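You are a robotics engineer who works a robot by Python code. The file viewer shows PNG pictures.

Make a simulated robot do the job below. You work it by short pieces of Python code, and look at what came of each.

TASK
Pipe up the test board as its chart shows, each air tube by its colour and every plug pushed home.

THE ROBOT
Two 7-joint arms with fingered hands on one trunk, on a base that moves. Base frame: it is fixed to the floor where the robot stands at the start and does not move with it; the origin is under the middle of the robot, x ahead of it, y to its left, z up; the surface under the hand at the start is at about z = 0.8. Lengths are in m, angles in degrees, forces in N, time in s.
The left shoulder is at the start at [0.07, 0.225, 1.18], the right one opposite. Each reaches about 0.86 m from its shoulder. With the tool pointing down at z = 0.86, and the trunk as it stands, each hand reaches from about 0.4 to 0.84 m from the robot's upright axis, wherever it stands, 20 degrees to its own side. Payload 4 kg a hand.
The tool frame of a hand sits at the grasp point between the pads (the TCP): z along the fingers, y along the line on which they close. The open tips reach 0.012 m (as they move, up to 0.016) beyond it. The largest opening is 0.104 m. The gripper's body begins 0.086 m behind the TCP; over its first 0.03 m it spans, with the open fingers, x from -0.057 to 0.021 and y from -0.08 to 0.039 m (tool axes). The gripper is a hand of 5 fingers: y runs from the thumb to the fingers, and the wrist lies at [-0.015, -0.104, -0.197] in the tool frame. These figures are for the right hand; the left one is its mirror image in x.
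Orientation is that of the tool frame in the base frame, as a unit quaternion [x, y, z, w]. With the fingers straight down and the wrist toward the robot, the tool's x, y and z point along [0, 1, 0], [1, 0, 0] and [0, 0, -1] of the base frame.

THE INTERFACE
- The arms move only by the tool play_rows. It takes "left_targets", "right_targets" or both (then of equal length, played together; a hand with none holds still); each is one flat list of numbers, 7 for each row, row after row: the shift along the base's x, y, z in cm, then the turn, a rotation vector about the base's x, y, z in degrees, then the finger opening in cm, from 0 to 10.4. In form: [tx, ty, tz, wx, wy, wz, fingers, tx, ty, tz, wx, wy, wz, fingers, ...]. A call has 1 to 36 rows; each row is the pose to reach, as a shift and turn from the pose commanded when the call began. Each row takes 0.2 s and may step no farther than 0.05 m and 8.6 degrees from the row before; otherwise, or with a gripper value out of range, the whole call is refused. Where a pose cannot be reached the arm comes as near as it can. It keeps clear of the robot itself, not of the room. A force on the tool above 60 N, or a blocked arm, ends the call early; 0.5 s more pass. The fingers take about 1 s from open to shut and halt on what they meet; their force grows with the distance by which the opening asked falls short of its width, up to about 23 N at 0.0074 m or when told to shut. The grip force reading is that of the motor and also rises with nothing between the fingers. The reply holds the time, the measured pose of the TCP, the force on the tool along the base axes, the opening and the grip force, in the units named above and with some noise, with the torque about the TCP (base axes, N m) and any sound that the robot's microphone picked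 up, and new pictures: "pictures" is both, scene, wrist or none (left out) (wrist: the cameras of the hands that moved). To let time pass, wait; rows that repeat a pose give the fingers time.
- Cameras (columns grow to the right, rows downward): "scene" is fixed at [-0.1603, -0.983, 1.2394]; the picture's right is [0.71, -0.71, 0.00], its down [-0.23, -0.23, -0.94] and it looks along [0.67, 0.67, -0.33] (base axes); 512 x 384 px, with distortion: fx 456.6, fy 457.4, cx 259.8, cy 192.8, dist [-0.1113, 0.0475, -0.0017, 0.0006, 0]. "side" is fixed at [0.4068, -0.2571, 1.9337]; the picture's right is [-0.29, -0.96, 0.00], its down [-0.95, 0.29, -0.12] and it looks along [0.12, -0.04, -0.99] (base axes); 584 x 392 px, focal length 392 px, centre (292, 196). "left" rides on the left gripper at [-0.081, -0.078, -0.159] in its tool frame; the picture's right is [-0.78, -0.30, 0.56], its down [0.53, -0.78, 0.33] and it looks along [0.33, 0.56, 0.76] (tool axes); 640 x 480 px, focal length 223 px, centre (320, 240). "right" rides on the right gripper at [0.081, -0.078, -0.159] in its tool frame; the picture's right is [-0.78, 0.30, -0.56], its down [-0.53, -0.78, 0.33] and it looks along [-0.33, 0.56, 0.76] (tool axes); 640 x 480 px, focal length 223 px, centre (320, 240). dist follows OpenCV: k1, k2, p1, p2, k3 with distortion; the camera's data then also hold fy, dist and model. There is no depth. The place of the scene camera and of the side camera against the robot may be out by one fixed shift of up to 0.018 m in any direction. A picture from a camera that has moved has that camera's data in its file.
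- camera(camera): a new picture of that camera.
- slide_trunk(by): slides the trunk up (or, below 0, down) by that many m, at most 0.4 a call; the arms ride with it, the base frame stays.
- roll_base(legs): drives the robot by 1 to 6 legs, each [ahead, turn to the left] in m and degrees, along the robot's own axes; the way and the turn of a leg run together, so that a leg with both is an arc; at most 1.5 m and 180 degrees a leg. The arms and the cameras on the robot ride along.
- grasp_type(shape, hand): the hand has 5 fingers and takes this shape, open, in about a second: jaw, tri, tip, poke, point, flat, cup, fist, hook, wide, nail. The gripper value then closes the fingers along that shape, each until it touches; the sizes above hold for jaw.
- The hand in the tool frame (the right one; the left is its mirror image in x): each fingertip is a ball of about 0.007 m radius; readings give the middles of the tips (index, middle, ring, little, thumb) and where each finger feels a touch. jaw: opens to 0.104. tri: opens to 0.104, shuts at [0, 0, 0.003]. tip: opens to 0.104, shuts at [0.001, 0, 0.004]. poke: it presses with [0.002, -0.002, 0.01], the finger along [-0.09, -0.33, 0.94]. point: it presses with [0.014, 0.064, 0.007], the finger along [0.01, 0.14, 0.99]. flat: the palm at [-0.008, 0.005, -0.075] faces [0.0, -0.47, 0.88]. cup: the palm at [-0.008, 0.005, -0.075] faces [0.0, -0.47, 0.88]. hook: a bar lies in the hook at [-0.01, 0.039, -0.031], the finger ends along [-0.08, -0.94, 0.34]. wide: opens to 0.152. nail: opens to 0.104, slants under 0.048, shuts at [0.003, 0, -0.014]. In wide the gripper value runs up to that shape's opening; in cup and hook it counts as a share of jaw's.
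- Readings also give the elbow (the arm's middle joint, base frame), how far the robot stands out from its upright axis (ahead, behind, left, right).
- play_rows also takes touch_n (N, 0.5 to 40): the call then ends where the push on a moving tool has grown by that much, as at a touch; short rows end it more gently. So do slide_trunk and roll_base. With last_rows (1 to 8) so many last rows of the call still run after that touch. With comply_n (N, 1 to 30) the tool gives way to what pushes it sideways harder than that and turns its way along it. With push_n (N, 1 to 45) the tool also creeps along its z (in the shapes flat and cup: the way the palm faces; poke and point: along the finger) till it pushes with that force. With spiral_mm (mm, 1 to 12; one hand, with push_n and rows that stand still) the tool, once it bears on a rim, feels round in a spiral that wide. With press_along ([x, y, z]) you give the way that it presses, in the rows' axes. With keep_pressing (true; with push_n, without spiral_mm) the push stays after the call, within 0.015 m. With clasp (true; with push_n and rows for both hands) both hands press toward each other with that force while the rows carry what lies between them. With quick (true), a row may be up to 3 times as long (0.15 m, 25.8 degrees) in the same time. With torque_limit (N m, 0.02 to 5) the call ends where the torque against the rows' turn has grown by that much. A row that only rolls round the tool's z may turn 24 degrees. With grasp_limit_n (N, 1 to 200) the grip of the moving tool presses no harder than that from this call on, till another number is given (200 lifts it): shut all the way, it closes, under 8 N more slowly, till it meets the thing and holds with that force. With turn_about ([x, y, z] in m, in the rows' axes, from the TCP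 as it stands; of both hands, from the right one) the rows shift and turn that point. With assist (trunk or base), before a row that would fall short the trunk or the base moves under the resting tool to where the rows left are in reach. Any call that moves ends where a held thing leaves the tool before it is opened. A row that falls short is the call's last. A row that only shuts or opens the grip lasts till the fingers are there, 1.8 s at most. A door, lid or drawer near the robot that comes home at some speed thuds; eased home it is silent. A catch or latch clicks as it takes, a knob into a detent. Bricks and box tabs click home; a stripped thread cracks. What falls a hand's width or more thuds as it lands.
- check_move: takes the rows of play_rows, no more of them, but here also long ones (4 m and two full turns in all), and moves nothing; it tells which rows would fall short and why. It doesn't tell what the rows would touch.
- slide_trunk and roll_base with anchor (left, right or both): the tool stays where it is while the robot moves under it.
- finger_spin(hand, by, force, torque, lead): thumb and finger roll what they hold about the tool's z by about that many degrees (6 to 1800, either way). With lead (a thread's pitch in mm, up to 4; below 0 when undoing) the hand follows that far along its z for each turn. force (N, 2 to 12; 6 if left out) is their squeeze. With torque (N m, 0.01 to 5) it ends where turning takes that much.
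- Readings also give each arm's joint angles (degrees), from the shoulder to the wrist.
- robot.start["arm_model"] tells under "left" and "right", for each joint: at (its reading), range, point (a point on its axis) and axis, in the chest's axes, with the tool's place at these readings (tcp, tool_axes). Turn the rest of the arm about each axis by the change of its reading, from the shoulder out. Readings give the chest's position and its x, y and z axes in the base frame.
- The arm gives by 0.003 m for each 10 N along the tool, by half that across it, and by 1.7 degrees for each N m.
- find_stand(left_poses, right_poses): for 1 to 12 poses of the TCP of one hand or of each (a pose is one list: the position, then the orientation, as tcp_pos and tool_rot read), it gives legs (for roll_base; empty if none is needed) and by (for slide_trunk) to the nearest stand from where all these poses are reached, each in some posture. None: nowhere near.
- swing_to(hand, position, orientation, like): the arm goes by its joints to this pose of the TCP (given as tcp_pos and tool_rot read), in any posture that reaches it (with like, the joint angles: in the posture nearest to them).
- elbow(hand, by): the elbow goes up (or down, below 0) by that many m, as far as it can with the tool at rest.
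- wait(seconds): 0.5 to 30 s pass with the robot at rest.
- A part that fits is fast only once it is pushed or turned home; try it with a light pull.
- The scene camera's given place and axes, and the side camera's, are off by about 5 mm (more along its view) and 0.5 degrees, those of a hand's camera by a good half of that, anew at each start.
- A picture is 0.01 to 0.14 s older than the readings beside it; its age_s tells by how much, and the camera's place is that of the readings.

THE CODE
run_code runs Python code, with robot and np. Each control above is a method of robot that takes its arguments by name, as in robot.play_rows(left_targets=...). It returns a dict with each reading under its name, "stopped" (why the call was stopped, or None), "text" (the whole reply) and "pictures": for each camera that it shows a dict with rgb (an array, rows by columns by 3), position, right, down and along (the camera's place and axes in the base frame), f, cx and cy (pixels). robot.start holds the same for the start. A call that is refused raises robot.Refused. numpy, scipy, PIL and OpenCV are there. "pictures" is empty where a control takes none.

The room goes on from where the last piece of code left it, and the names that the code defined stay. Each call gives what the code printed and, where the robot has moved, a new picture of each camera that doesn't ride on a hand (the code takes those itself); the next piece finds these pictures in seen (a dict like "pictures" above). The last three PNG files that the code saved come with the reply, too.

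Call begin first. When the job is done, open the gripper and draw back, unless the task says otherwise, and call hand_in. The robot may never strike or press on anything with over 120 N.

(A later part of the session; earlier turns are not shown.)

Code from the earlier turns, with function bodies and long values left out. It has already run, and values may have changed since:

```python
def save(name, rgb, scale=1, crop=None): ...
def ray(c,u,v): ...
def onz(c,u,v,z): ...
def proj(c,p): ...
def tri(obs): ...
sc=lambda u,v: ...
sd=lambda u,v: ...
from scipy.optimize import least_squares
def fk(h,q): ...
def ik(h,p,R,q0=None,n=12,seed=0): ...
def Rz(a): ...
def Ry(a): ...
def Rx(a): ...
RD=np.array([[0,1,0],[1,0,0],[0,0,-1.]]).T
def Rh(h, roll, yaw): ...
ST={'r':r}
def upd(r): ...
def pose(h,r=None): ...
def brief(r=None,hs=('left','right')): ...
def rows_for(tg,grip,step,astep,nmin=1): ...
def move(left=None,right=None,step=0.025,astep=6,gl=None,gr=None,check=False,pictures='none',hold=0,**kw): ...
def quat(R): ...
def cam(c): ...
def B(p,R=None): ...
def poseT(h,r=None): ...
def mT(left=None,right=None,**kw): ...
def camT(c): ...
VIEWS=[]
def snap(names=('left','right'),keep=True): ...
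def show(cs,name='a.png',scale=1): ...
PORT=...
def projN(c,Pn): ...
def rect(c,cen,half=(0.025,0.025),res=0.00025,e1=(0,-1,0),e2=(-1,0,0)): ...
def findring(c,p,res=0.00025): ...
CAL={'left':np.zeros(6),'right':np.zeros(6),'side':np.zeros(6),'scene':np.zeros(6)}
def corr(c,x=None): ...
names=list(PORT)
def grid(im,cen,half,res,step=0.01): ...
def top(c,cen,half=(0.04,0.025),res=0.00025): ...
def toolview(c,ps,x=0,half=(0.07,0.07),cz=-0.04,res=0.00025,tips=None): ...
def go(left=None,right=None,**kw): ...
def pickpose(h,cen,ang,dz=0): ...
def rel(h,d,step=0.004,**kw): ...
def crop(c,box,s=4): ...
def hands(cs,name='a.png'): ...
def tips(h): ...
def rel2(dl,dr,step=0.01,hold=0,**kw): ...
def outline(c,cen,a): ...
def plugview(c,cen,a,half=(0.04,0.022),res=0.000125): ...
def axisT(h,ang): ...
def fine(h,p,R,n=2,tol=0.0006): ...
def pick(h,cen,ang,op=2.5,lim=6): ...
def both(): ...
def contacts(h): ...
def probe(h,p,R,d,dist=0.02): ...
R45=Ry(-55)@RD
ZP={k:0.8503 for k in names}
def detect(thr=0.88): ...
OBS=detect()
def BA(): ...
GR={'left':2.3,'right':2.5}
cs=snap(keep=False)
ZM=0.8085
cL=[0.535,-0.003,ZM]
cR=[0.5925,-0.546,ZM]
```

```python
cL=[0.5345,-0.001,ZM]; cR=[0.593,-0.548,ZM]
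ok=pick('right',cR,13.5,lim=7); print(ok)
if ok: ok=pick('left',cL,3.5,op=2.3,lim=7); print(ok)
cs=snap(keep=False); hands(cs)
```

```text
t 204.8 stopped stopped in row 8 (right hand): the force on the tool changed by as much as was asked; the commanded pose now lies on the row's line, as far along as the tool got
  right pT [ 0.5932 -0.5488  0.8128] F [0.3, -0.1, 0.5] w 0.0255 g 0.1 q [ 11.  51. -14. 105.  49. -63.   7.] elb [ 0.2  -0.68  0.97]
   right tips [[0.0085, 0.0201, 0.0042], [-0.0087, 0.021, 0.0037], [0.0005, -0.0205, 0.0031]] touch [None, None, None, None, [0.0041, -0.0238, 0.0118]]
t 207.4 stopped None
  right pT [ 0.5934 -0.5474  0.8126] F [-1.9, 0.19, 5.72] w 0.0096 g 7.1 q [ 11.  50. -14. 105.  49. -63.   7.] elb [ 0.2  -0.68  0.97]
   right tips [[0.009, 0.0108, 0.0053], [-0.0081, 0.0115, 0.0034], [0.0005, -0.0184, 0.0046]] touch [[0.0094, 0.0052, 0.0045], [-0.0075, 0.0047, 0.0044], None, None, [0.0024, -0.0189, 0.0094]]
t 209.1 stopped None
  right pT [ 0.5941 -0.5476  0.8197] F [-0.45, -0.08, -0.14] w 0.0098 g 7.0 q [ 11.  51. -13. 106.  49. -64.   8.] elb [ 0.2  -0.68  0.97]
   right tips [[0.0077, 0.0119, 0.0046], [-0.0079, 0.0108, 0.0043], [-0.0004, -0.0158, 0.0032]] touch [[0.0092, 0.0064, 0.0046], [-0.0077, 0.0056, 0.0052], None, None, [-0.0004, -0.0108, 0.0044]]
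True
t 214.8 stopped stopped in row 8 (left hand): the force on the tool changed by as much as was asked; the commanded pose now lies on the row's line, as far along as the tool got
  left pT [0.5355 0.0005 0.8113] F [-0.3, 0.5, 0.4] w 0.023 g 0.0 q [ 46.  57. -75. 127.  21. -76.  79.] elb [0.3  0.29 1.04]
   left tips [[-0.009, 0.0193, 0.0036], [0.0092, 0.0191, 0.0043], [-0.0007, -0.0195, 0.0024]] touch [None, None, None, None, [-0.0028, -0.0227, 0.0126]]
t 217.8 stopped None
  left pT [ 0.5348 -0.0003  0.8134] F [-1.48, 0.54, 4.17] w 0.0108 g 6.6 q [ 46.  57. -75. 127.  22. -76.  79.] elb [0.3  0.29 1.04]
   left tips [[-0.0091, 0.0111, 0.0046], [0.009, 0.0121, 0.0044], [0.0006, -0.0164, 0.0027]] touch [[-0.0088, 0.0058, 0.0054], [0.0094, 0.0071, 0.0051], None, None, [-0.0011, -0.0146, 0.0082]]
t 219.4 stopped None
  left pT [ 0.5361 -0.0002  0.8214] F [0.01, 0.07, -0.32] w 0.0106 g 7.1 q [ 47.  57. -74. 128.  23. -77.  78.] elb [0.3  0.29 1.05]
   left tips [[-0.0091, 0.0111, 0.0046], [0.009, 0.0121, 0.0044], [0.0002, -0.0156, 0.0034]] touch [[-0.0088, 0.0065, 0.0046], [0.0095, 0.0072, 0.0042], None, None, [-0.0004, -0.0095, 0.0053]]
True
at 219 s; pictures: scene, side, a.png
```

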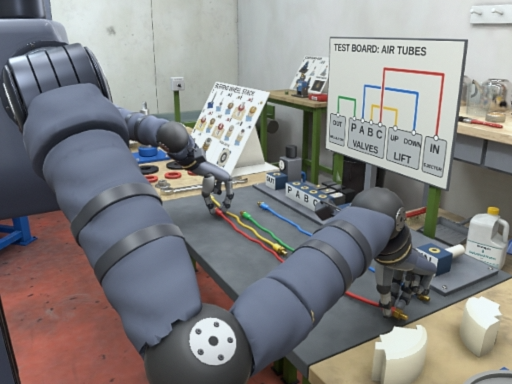

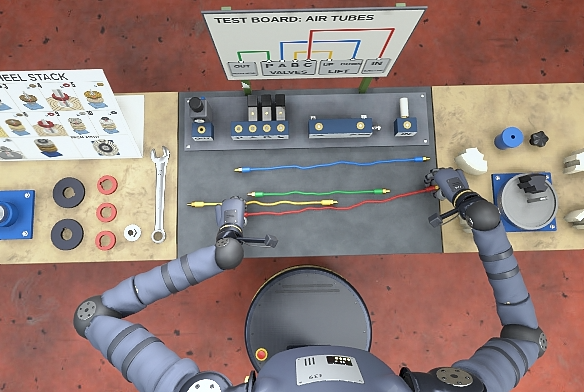

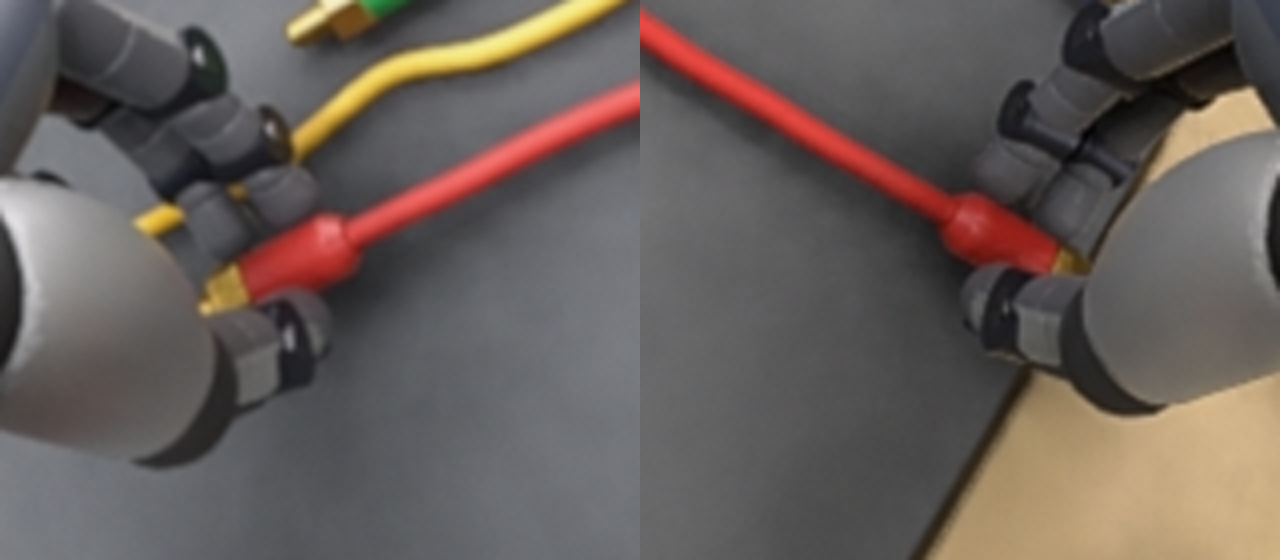

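```python
def held(h): 
    t=ST['r'].get(h+'_touch'); return t is not None and t[4] is not None and (t[0] is not None or t[1] is not None)
def chk():
    if ST['r']['stopped'] or not(held('left') and held('right')): both(); raise RuntimeError('check')
go(left=([0.56,0.02,0.845],Rz(1)@RD),right=([0.59,-0.528,0.845],Rz(7)@RD),step=0.006,astep=2,hold=1); chk()
go(left=([0.64,0.092,0.875],Ry(-25)@RD),right=([0.635,-0.457,0.875],Ry(-25)@RD),step=0.01,astep=3,hold=1); chk()
RE={h:Rz(-0.55)@Ry(-45)@Rh(h,-10,0) for h in ('left','right')}
def edgepose(h,v,zc,back=0.0,ztop=0.850):
    e=np.array([0.7535+0.0095*v,v,ztop]); n=np.array([-1,0,1])/2**.5
    return e+n*(0.0085+back)-RE[h]@[0,-0.0015,zc],RE[h]
go(left=edgepose('left',0.095,0.005,0.012),right=edgepose('right',-0.454,0.005,0.012),step=0.01,astep=3,hold=3); chk(); both()
cs=snap(keep=False); hands(cs); show(cs,'b.png')
```

```text
STOPPED stopped in row 12 (right hand): the held thing left the tool; the commanded pose is now the measured one
t 223.9 stopped stopped in row 12 (right hand): the held thing left the tool; the commanded pose is now the measured one
  left pT [0.6235 0.079  0.8687] F [0.2, 0.8, 0.3] w 0.0102 g 6.8 q [ 44.  68. -68. 121.   8. -54.  77.] elb [0.26 0.32 1.08]
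  right pT [ 0.6279 -0.4711  0.8719] F [-0.7, -0.6, 0.8] w 0.0002 g 3.2 q [  8.  38. -15. 120.  14. -61.  31.] elb [ 0.2  -0.62  0.92]
   left tips [[-0.0091, 0.0111, 0.0046], [0.009, 0.0121, 0.0044], [0.001, -0.0149, 0.0033]] touch [[-0.0093, 0.0059, 0.005], [0.0092, 0.0074, 0.005], None, None, [0.0011, -0.0104, 0.0049]]
   right tips [[0.0088, 0.006, 0.0044], [-0.0096, 0.0043, 0.0035], [0.0008, -0.0067, 0.0037]] touch None
Traceback (most recent call last):
  File "code37", line 6, in <module>
    go(left=([0.64,0.092,0.875],Ry(-25)@RD),right=([0.635,-0.457,0.875],Ry(-25)@RD),step=0.01,astep=3,hold=1); chk()
                                                                                                               ~~~^^
  File "code37", line 4, in chk
    if ST['r']['stopped'] or not(held('left') and held('right')): both(); raise RuntimeError('check')
                                                                          ^^^^^^^^^^^^^^^^^^^^^^^^^^^
RuntimeError: check
at 224 s; pictures: scene, side
```

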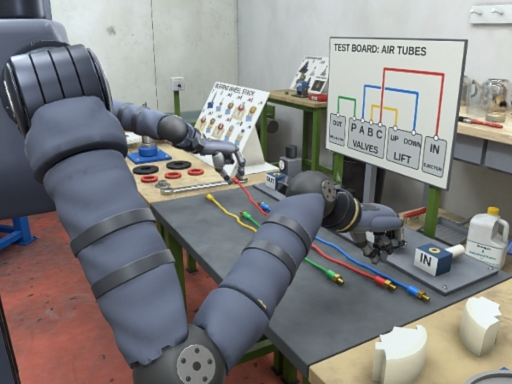

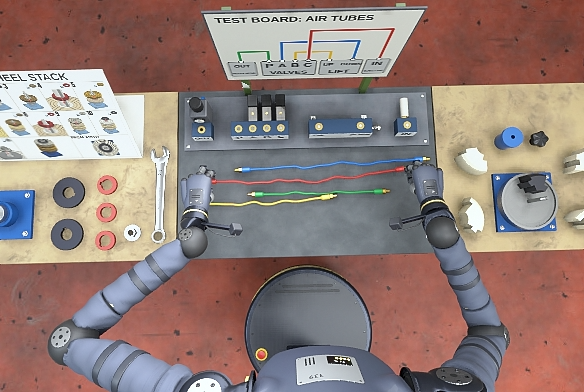

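```python
cs=snap(keep=False); hands(cs); show(cs,'b.png'); save('c.png',seen['side']['rgb'],4,(160,80,460,270)); both()
```

```text
t 223.9 stopped stopped in row 12 (right hand): the held thing left the tool; the commanded pose is now the measured one
  left pT [0.6235 0.079  0.8687] F [0.2, 0.8, 0.3] w 0.0102 g 6.8 q [ 44.  68. -68. 121.   8. -54.  77.] elb [0.26 0.32 1.08]
  right pT [ 0.6279 -0.4711  0.8719] F [-0.7, -0.6, 0.8] w 0.0002 g 3.2 q [  8.  38. -15. 120.  14. -61.  31.] elb [ 0.2  -0.62  0.92]
   left tips [[-0.0091, 0.0111, 0.0046], [0.009, 0.0121, 0.0044], [0.001, -0.0149, 0.0033]] touch [[-0.0093, 0.0059, 0.005], [0.0092, 0.0074, 0.005], None, None, [0.0011, -0.0104, 0.0049]]
   right tips [[0.0088, 0.006, 0.0044], [-0.0096, 0.0043, 0.0035], [0.0008, -0.0067, 0.0037]] touch None
at 224 s; pictures: a.png, b.png, c.png
```

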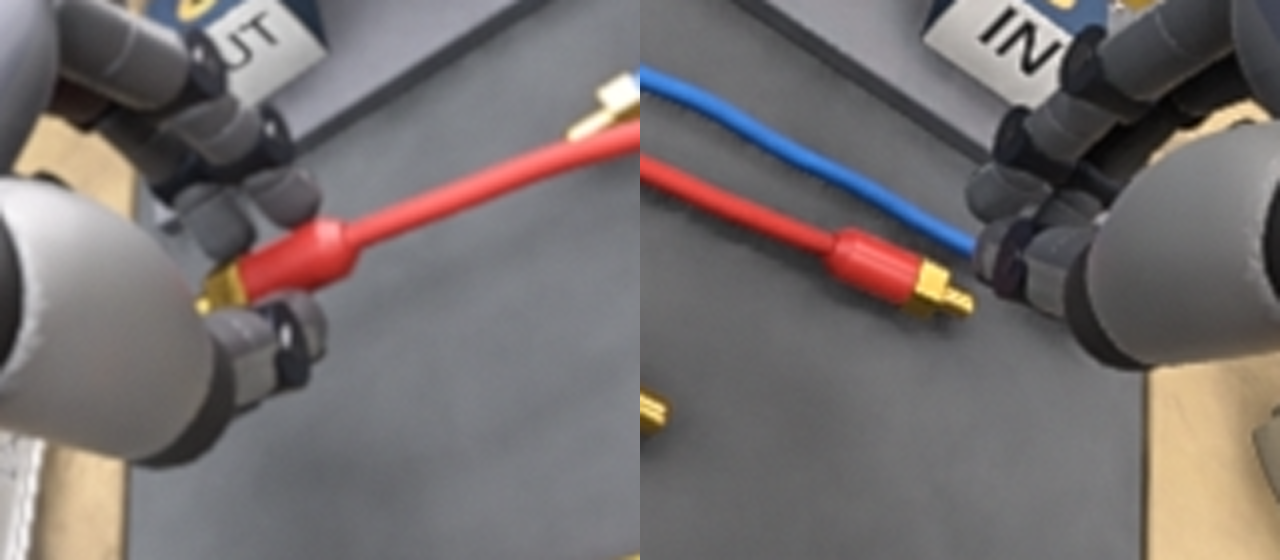

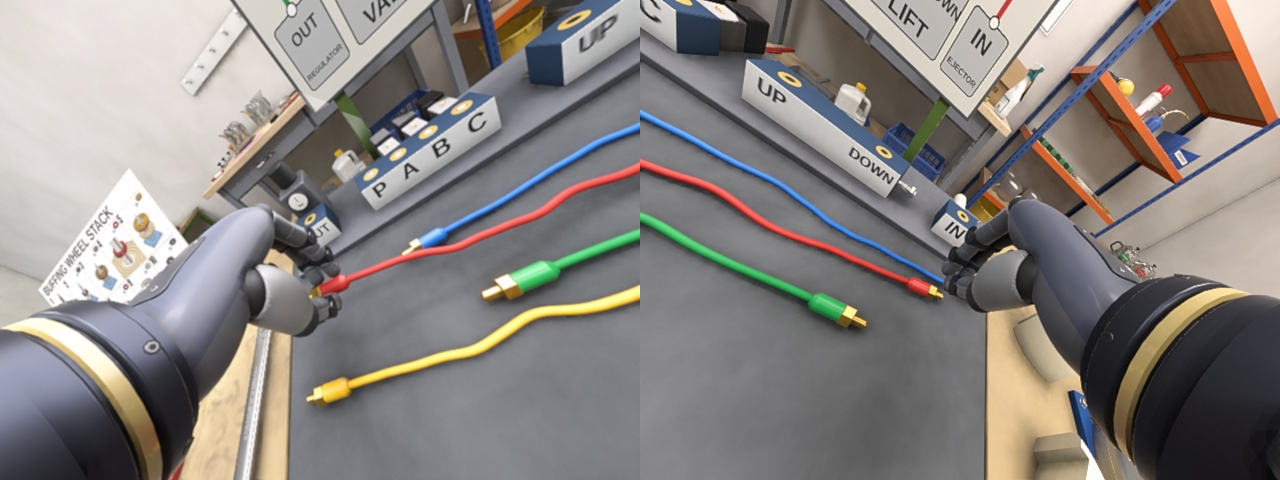

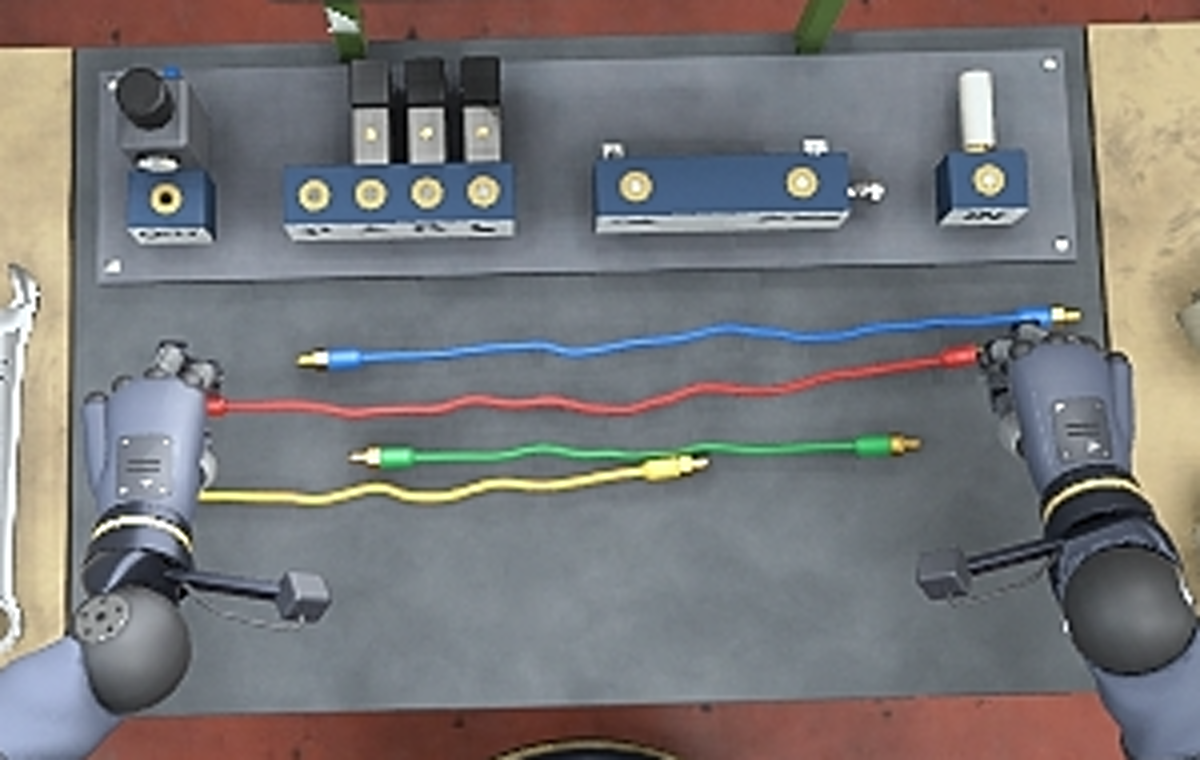

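```python
def chk1(h):
    if ST['r']['stopped'] or not held(h): brief(hs=[h]); tips(h); raise RuntimeError('check')
GR['right']=2.6
go(right=([0.58,-0.50,0.93],RD))
RE={h:Rz(-0.55)@Ry(-40)@Rh(h,-5,0) for h in ('left','right')}
def edgepose(h,v,zc,back=0.0,ztop=0.850):
    e=np.array([0.7535+0.0095*v,v,ztop]); n=np.array([-np.sin(np.radians(40)),0,np.cos(np.radians(40))])
    return e+n*(0.0085+back)-RE[h]@[0,-0.0015,zc],RE[h]
NE=np.array([np.sin(np.radians(40)),0,-np.cos(np.radians(40))])
go(left=edgepose('left',0.098,0.005,0.008),step=0.008,astep=3,hold=2); chk1('left')
fine('left',*edgepose('left',0.098,0.005,0.006)); chk1('left'); brief(hs=['left']); tips('left')
c0=snap(['left'],keep=False)[0]
r=rel('left',NE*0.012,step=0.0015,touch_n=1.5); brief(hs=['left']); tips('left')
def depth(h,v=0.098,ztop=0.85):
    p,R=poseT(h); e=np.array([0.7535+0.0095*v,p[1],ztop]); q=R.T@(e-p); return q[1],q[2]-0.0085
print(depth('left'))
c1=snap(['left'],keep=False)[0]; hands([c0,c1])
```

```text
t 230.8 stopped None
  left pT [0.7425 0.0988 0.8697] F [-0.68, 0.12, 1.26] w 0.0061 g 5.5 q [ 40.  55. -63.  98. -23. -43.  89.] elb [0.3  0.28 1.03]
   left tips [[-0.0079, 0.008, 0.0046], [0.0088, 0.0096, 0.003], [0.0004, -0.0087, 0.0017]] touch [[-0.0082, 0.0038, 0.0077], [0.0126, 0.0055, 0.0101], None, None, [-0.0005, -0.0036, 0.0068]]
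t 231.7 stopped stopped in row 2 (left hand): the force on the tool changed by as much as was asked; the commanded pose now lies on the row's line, as far along as the tool got
  left pT [0.7427 0.0975 0.8688] F [-0.2, 0.8, 1.9] w 0.0044 g 4.3 q [ 40.  55. -63.  98. -23. -43.  89.] elb [0.3  0.28 1.03]
   left tips [[-0.008, 0.0066, 0.0027], [0.0076, 0.0084, 0.0027], [-0.0001, -0.0081, 0.0011]] touch [[-0.0093, 0.0041, 0.0086], [0.0081, 0.0059, 0.0115], None, None, [-0.0007, -0.0051, 0.0076]]
(np.float64(-0.003110851290121404), np.float64(0.01338932393756987))
at 232 s; pictures: scene, side, a.png
```

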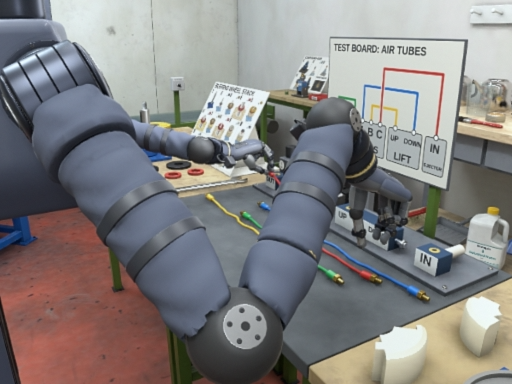

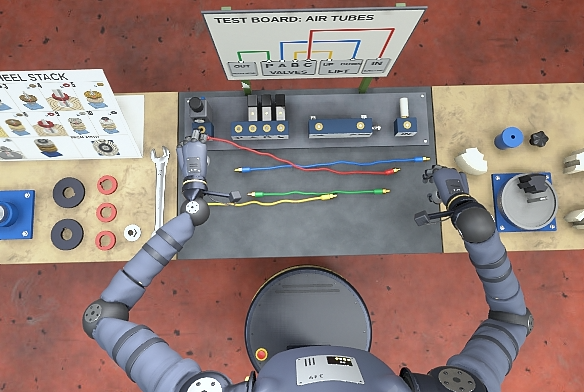

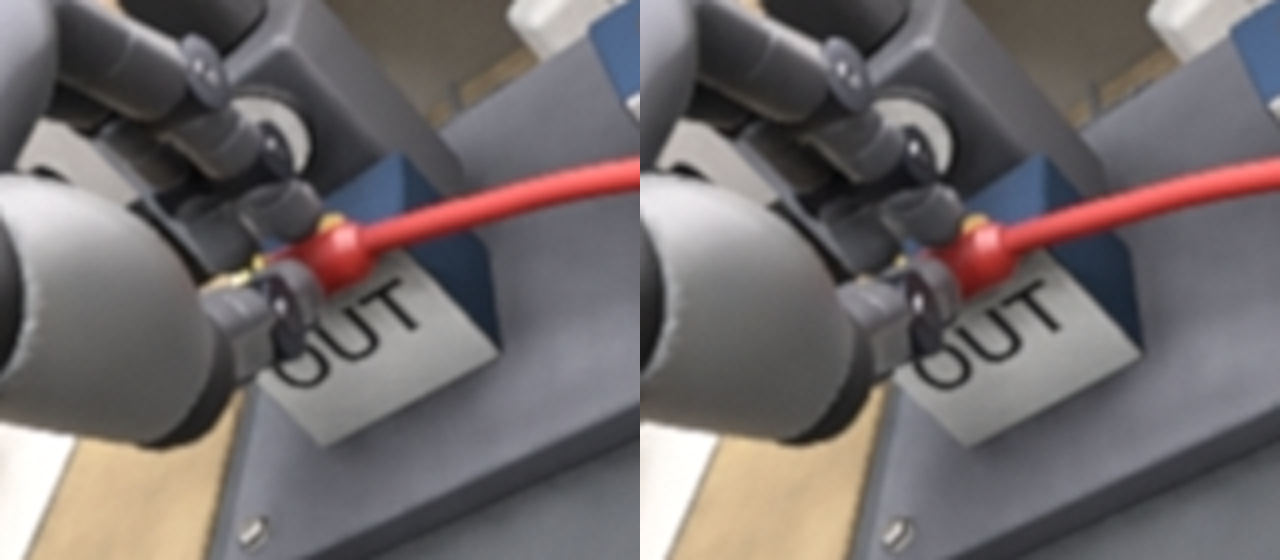

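```python
h='left'; ims=[]
for i in range(5):
    r=rel(h,NE*0.003,step=0.001,hold=2,grasp_limit_n=1.5); brief(hs=[h]); tips(h); print(depth(h)); ims.append(crop(snap([h],keep=False)[0],(260,220,420,360),2))
    if r['stopped'] or np.linalg.norm(r['left_wrist_force'])>10: break
save('a.png',np.hstack(ims))
```

```text
t 232.9 stopped None
  left pT [0.7442 0.0998 0.8703] F [-1.52, -0.48, 5.43] w 0.0046 g 1.5 q [ 40.  55. -63.  98. -23. -43.  90.] elb [0.29 0.28 1.02]
   left tips [[-0.0086, 0.0054, 0.0038], [0.0086, 0.0095, 0.0046], [-0.0001, -0.0081, 0.0011]] touch [[-0.0089, 0.0044, 0.0077], [0.013, 0.007, 0.0116], None, None, [-0.0016, -0.0037, 0.0085]]
(np.float64(-0.005359751742223682), np.float64(0.013501670275140508))
t 234.1 stopped None
  left pT [0.7464 0.0993 0.8689] F [-2.55, 0.42, 8.67] w 0.0035 g 2.1 q [ 40.  54. -63.  97. -24. -42.  90.] elb [0.3  0.28 1.02]
   left tips [[-0.0088, 0.0073, 0.0048], [0.0084, 0.0097, 0.0032], [-0.0001, -0.0071, 0.0028]] touch [[-0.0102, 0.0049, 0.0082], [0.0049, 0.0079, 0.0113], None, None, [-0.0009, -0.0053, 0.0072]]
(np.float64(-0.006187459177505647), np.float64(0.011000290907267875))
t 235.1 stopped None
  left pT [0.7463 0.0984 0.8684] F [-3.47, 1.48, 9.99] w 0.0037 g 1.5 q [ 40.  54. -63.  97. -24. -42.  90.] elb [0.3  0.28 1.02]
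   left tips [[-0.0088, 0.0073, 0.0048], [0.0093, 0.0097, 0.0027], [-0.0001, -0.0071, 0.0028]] touch [[-0.0102, 0.0052, 0.0078], [0.0049, 0.0072, 0.0108], None, None, [-0.0011, -0.0064, 0.0079]]
(np.float64(-0.0057885961939380766), np.float64(0.010718207157211206))
at 235 s; pictures: scene, side, a.png
```

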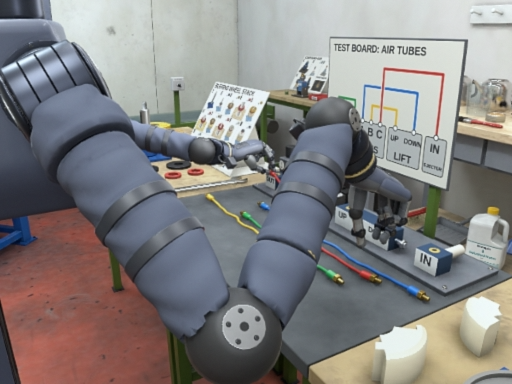

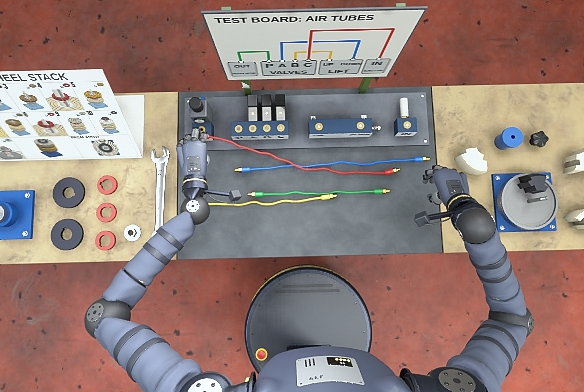

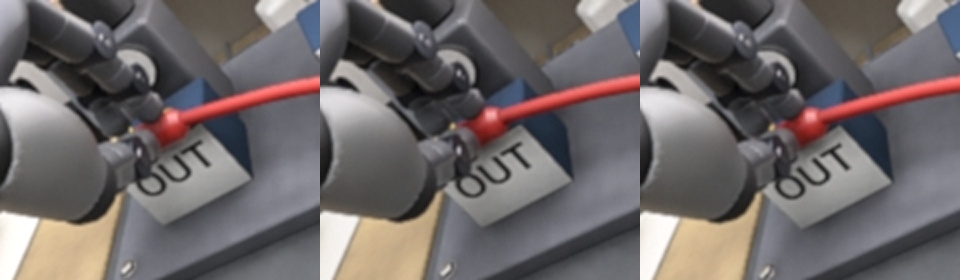

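```python
r=rel(h,NE*0.002,step=0.001,hold=3,g=1.3,grasp_limit_n=5); brief(hs=[h]); tips(h); print(depth(h)); hands(snap([h],keep=False))
```

```text
t 236.6 stopped None
  left pT [0.7508 0.0996 0.8646] F [0.33, -0.58, 5.9] w 0.0155 g 0.0 q [ 40.  53. -63.  96. -24. -42.  90.] elb [0.3  0.28 1.02]
   left tips [[-0.0091, 0.0151, 0.0037], [0.0094, 0.0158, 0.0044], [0.0003, -0.0152, 0.0027]] touch [[-0.0091, 0.01, 0.0058], [0.0069, 0.0106, 0.0081], None, None, None]
(np.float64(-0.006708286817428841), np.float64(0.004915894294242336))
at 237 s; pictures: scene, side, a.png
```

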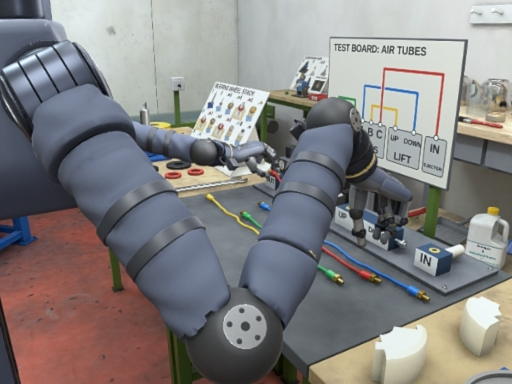

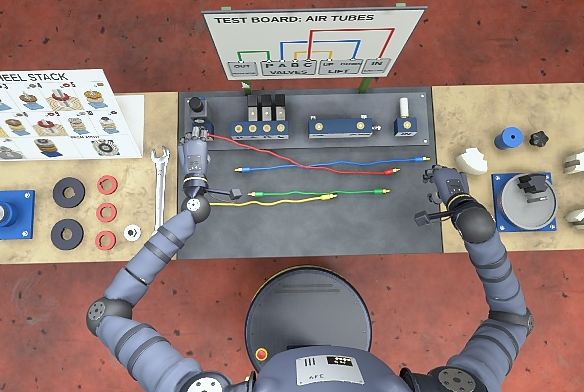

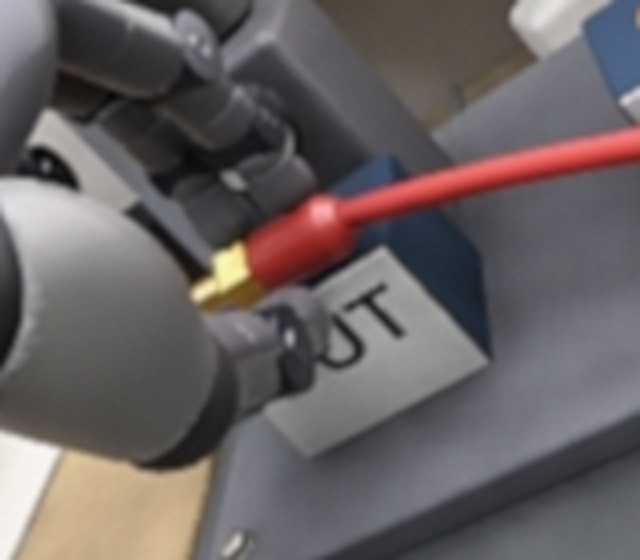

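```python
r=rel(h,[0.007,0,0.0012],step=0.0025,hold=2); brief(hs=[h]); tips(h); print(depth(h)); c0=snap([h],keep=False)[0]
hands([c0])
```

```text
t 237.9 stopped None
  left pT [0.7571 0.0987 0.8639] F [0.78, -1.05, 4.63] w 0.0125 g 0.0 q [ 41.  52. -63.  94. -23. -41.  89.] elb [0.31 0.27 1.02]
   left tips [[-0.008, 0.0133, 0.0037], [0.0079, 0.0125, 0.0042], [0.0003, -0.0152, 0.0027]] touch [[-0.0081, 0.0067, 0.0055], [0.0079, 0.0076, 0.0048], None, None, [-0.0002, -0.0086, 0.0061]]
(np.float64(-0.011080757969149884), np.float64(0.00027773645569962105))
at 238 s; pictures: scene, side, a.png
```

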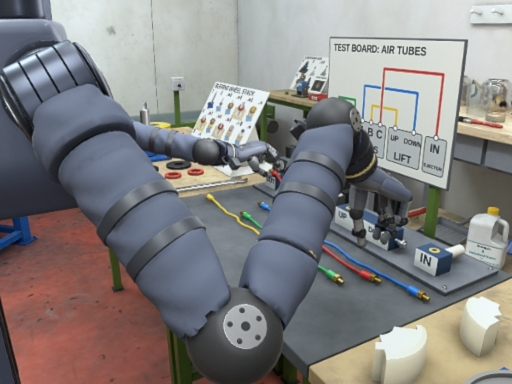

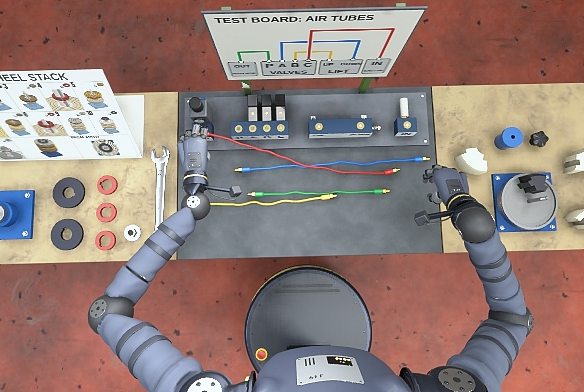

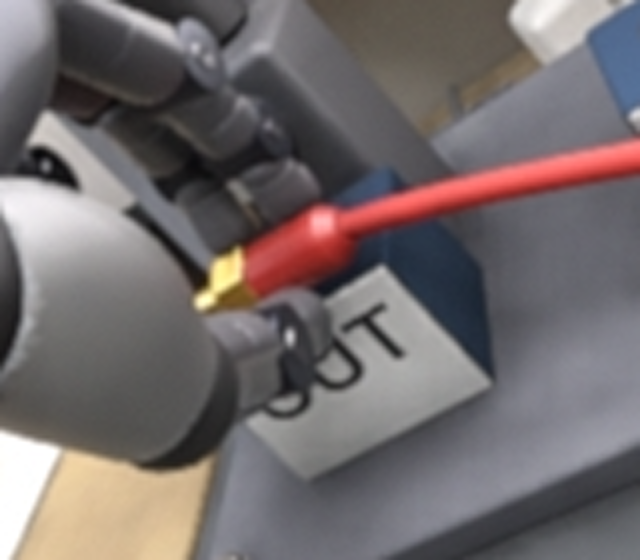

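```python
r=rel(h,[0.001,0,-0.003],step=0.0015,hold=3,g=1.9); brief(hs=[h]); tips(h); c0=snap([h],keep=False)[0]
r=rel(h,[0,0,0],hold=3,g=0.0,grasp_limit_n=5); brief(hs=[h]); tips(h); c1=snap([h],keep=False)[0]
hands([c0,c1])
```

```text
t 239.4 stopped None
  left pT [0.7573 0.0988 0.8576] F [0.35, -0.16, 0.08] w 0.0195 g 0.0 q [ 40.  52. -63.  94. -24. -41.  90.] elb [0.3  0.27 1.02]
   left tips [[-0.0092, 0.016, 0.0039], [0.0099, 0.0162, 0.0038], [-0.0005, -0.0179, 0.0027]] touch None
t 241.6 stopped None
  left pT [0.7574 0.0988 0.8584] F [-0.91, 0.3, 0.15] w 0.0119 g 5.5 q [ 40.  52. -63.  94. -24. -41.  90.] elb [0.3  0.27 1.01]
   left tips [[-0.0079, 0.0119, 0.0027], [0.0094, 0.0124, 0.0031], [0.001, -0.0138, 0.0029]] touch [[-0.0076, 0.006, 0.0041], [0.0094, 0.0073, 0.0029], None, None, [0.0, -0.0092, 0.0054]]
at 242 s; pictures: scene, side, a.png
```

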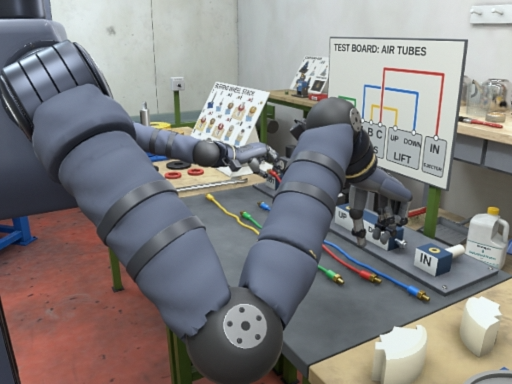

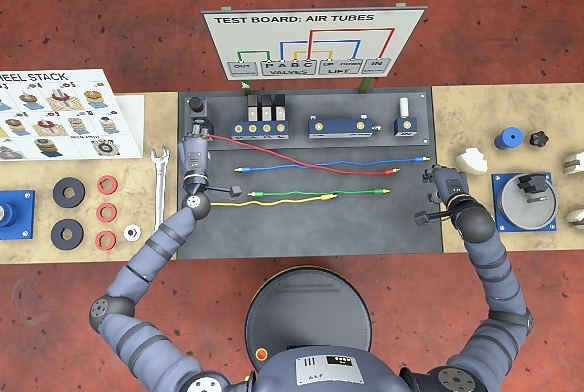

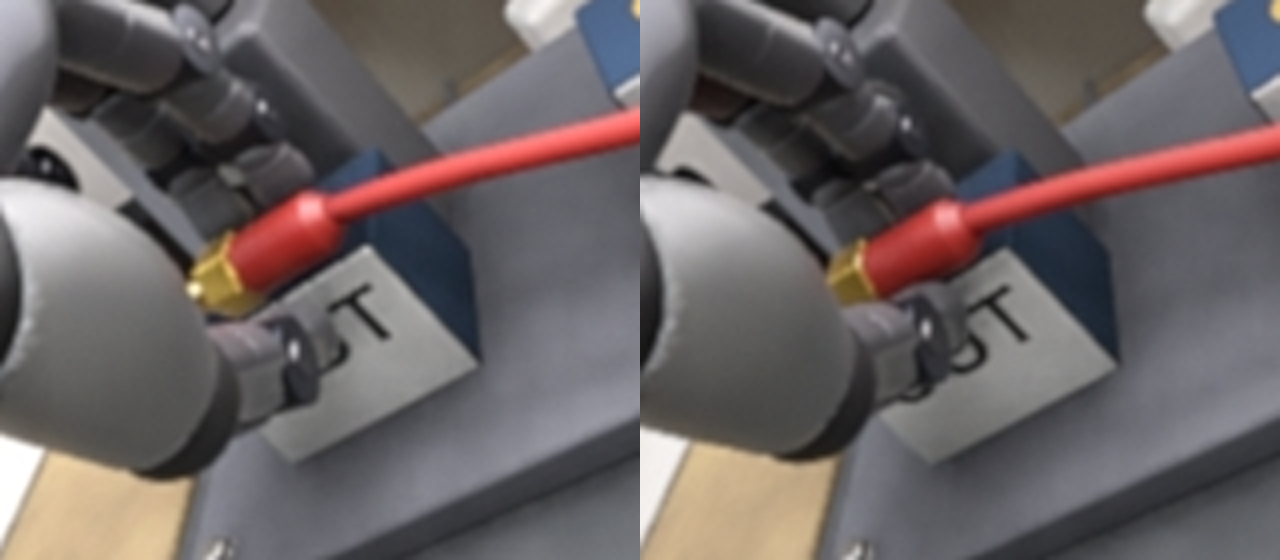

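```python
def avgtouch(h,n=6):
    T=[];F=[]
    for i in range(n):
        r=upd(robot.wait(seconds=0.5)); t=r.get(h+'_touch')
        if t is None: return None
        T.append([t[j] if t[j] is not None else [np.nan]*3 for j in (0,1,4)])
    return np.nanmean(T,0)
r=rel(h,[-0.001,0,0.007],step=0.002,hold=2); brief(hs=[h]); tips(h); print(avgtouch(h,4))
ims=[crop(snap([h],keep=False)[0],(260,220,420,360),2)]
for lim in (10,15,20):
    r=rel(h,[0,0,0],hold=4,grasp_limit_n=lim); brief(hs=[h]); tips(h); print(avgtouch(h,4)); ims.append(crop(snap([h],keep=False)[0],(260,220,420,360),2))
    if not held(h) or r['left_width']<0.007: break
save('a.png',np.hstack(ims))
```

```text
t 243.1 stopped None
  left pT [0.7569 0.0987 0.866 ] F [-0.39, 0.64, 0.2] w 0.0113 g 4.9 q [ 41.  53. -63.  95. -22. -41.  88.] elb [0.3  0.28 1.02]
   left tips [[-0.0079, 0.0119, 0.0027], [0.0094, 0.0124, 0.0031], [0.0011, -0.0141, 0.0035]] touch [[-0.0083, 0.006, 0.0031], [0.0086, 0.0086, 0.0028], None, None, [-0.0001, -0.0089, 0.005]]
[[-0.0082  0.0056  0.0027]
 [ 0.0092  0.008   0.0033]
 [-0.0002 -0.009   0.004 ]]
t 246.2 stopped None
  left pT [0.7567 0.0989 0.8657] F [-0.82, 0.38, 0.4] w 0.0106 g 10.5 q [ 41.  53. -63.  95. -22. -41.  88.] elb [0.3  0.28 1.02]
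   left tips [[-0.0085, 0.0123, 0.003], [0.0089, 0.0121, 0.0037], [-0.0005, -0.0117, 0.0022]] touch [[-0.0089, 0.0064, 0.0027], [0.0085, 0.008, 0.0028], None, None, [-0.0004, -0.0079, 0.0046]]
[[-0.0088  0.007   0.0033]
 [ 0.0089  0.0078  0.0031]
 [-0.0002 -0.0079  0.0038]]
t 249.3 stopped None
  left pT [0.7566 0.0986 0.8659] F [-0.75, -0.14, 0.03] w 0.0094 g 14.5 q [ 41.  53. -63.  95. -22. -41.  88.] elb [0.3  0.28 1.02]
   left tips [[-0.0089, 0.012, 0.0037], [0.0094, 0.0119, 0.0028], [-0.0005, -0.0117, 0.0022]] touch [[-0.009, 0.0062, 0.0035], [0.0102, 0.0083, 0.0026], None, None, [0.0001, -0.0081, 0.004]]
[[-0.0089  0.0072  0.003 ]
 [ 0.01    0.0078  0.0026]
 [ 0.0001 -0.0081  0.0041]]
t 252.4 stopped None
  left pT [0.7567 0.0987 0.8658] F [-0.9, -0.03, 0.38] w 0.0091 g 19.7 q [ 41.  52. -63.  95. -22. -41.  88.] elb [0.3  0.28 1.02]
   left tips [[-0.0097, 0.0102, 0.0034], [0.0099, 0.0125, 0.0029], [0.0007, -0.0119, 0.003]] touch [[-0.0094, 0.0065, 0.0028], [0.0092, 0.0085, 0.0026], None, None, [0.0008, -0.0081, 0.0032]]
[[-0.0092  0.0069  0.0028]
 [ 0.0089  0.0084  0.0031]
 [ 0.0002 -0.0077  0.0037]]
at 254 s; pictures: scene, side, a.png
```

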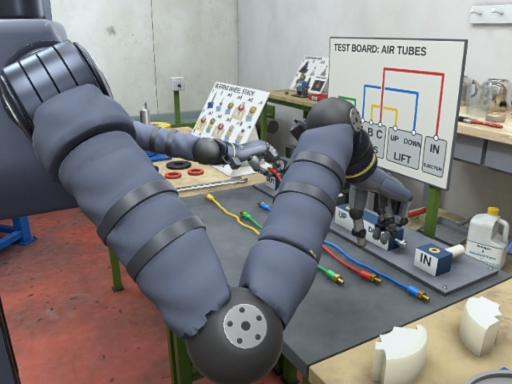

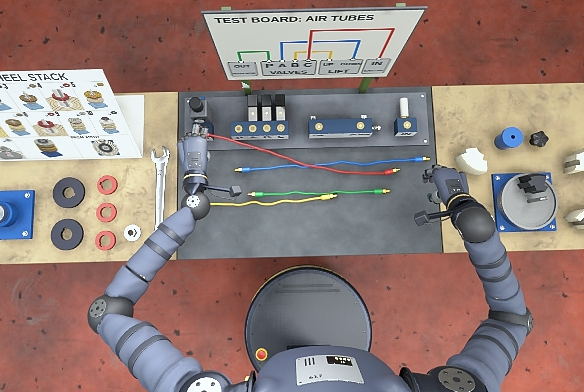

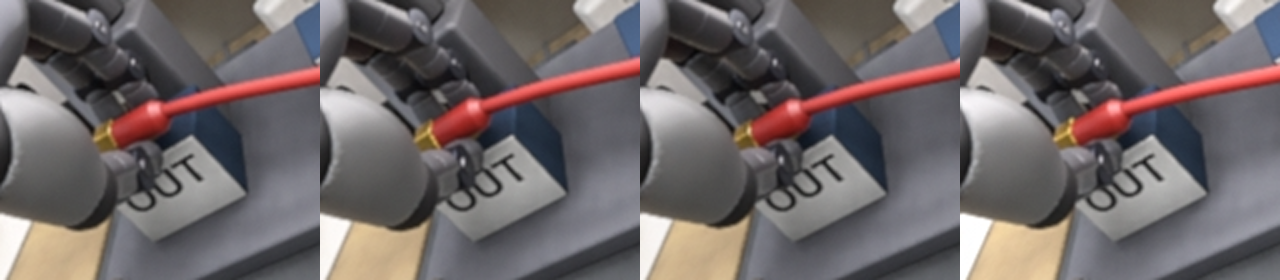

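```python
c0=snap([h],keep=False)[0]
r=upd(robot.wait(seconds=20)); brief(hs=[h]); tips(h); print(avgtouch(h,4))
c1=snap([h],keep=False)[0]
hands([c0,c1])
```

```text
t 274.4 stopped None
  left pT [0.7566 0.0988 0.8659] F [-0.65, 0.21, 0.64] w 0.0091 g 20.0 q [ 41.  53. -63.  95. -22. -41.  88.] elb [0.3  0.28 1.02]
   left tips [[-0.0089, 0.0106, 0.0029], [0.009, 0.012, 0.0038], [0.0007, -0.0119, 0.003]] touch [[-0.0078, 0.0066, 0.0028], [0.0085, 0.0071, 0.0025], None, None, [-0.0002, -0.0076, 0.0039]]
[[-0.0086  0.0072  0.0032]
 [ 0.0098  0.0072  0.0031]
 [ 0.0003 -0.0079  0.004 ]]
at 276 s; pictures: scene, side, a.png
```

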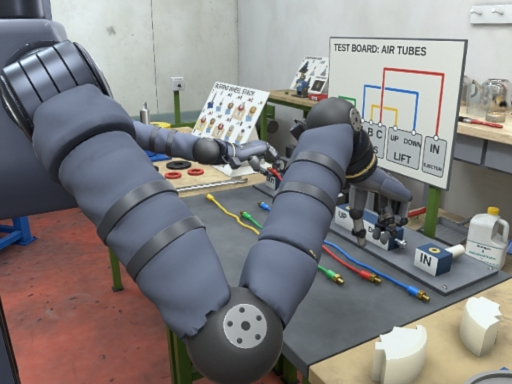

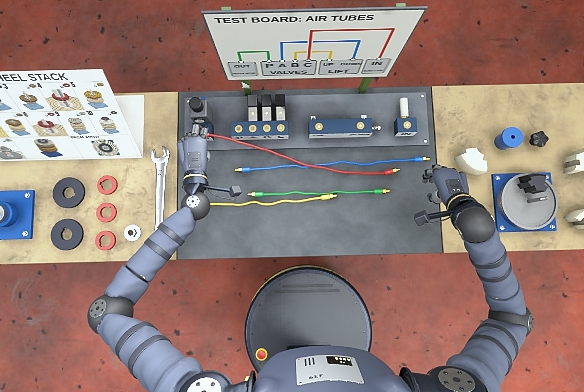

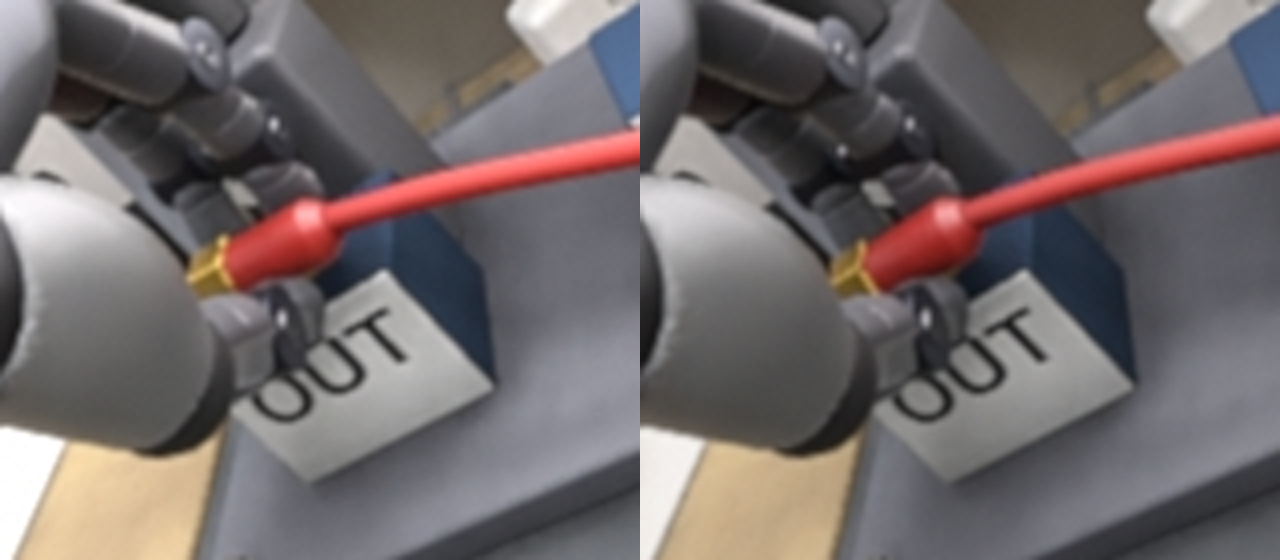

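```python
rel('left',[0,0,0],grasp_limit_n=18)
go(right=([0.60,-0.54,0.95],RD))
go(left=([0.72,0.08,0.93],Ry(-30)@Rh('left',-5,0)),step=0.012,astep=3); chk1('left')
go(left=([0.64,-0.06,1.15],Ry(-30)@Rh('left',-5,0)),step=0.015,astep=3,hold=4); chk1('left'); both()
cs=snap(keep=False); show(cs)
```

```text
t 284.3 stopped None
  left pT [ 0.6417 -0.0613  1.1503] F [-0.08, 0.38, -0.03] w 0.0089 g 18.3 q [  79.   39.  -58.  126.   28. -101.   63.] elb [0.42 0.22 1.14]
  right pT [ 0.5994 -0.54    0.9496] F [-0.12, 0.06, -0.2] w 0.0228 g 0.0 q [ 25.  48.  -9. 116.  44. -90.  24.] elb [ 0.26 -0.67  0.98]
   left tips [[-0.0102, 0.0107, 0.003], [0.0076, 0.0112, 0.0025], [-0.0006, -0.0127, 0.0029]] touch [[-0.0092, 0.0066, 0.003], [0.0089, 0.0071, 0.004], None, None, [0.0002, -0.0076, 0.0032]]
   right tips [[0.0087, 0.0199, 0.0041], [-0.0097, 0.0202, 0.0038], [0.0002, -0.0212, 0.0036]] touch None
at 284 s; pictures: scene, side, a.png
```

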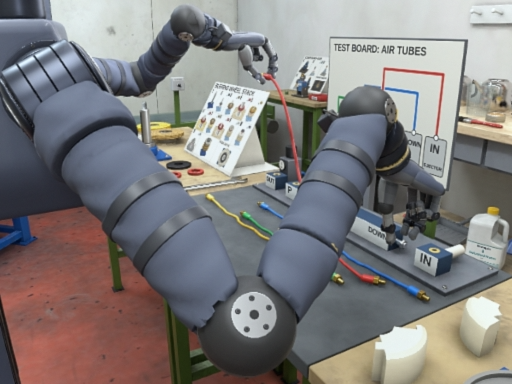

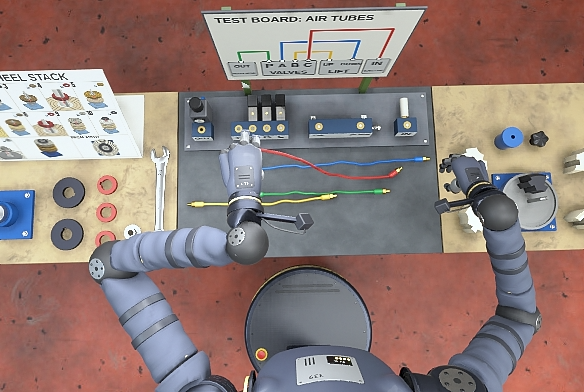

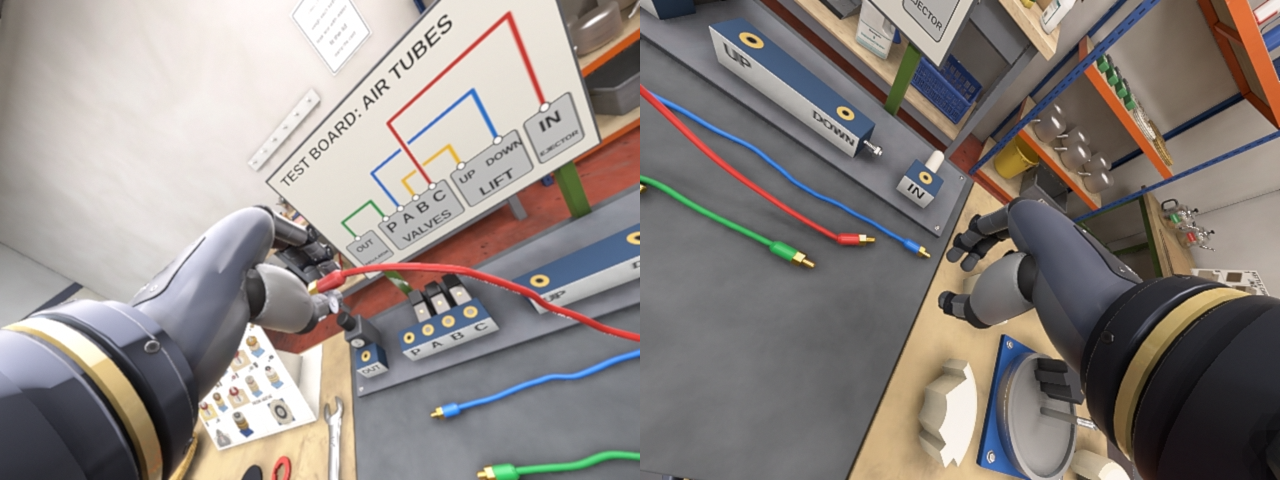

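```python
c0=cs[0]
Rl=Ry(-40)@Rh('left',-25,0)
go(left=([0.62,-0.16,1.29],Rl),step=0.012,astep=3,hold=4); chk1('left'); both()
cs=snap(keep=False); show(cs); hands([c0,cs[0]],'b.png')
```

```text
t 288.4 stopped None
  left pT [ 0.6182 -0.1584  1.2897] F [-0.17, -0.1, -0.17] w 0.009 g 18.0 q [ 122.   14.  -86.  107.   43. -115.   74.] elb [0.43 0.08 1.35]
  right pT [ 0.5994 -0.5398  0.9496] F [-0.05, -0.28, 0.11] w 0.0228 g 0.1 q [ 25.  48.  -9. 116.  44. -90.  24.] elb [ 0.26 -0.67  0.98]
   left tips [[-0.0102, 0.0107, 0.003], [0.0076, 0.0112, 0.0025], [-0.0006, -0.0127, 0.0029]] touch [[-0.0094, 0.0064, 0.0028], [0.0091, 0.0072, 0.003], None, None, [-0.0002, -0.0076, 0.0027]]
   right tips [[0.0087, 0.0199, 0.0041], [-0.0097, 0.0202, 0.0038], [0.0002, -0.0212, 0.0036]] touch None
at 289 s; pictures: scene, side, a.png, b.png
```

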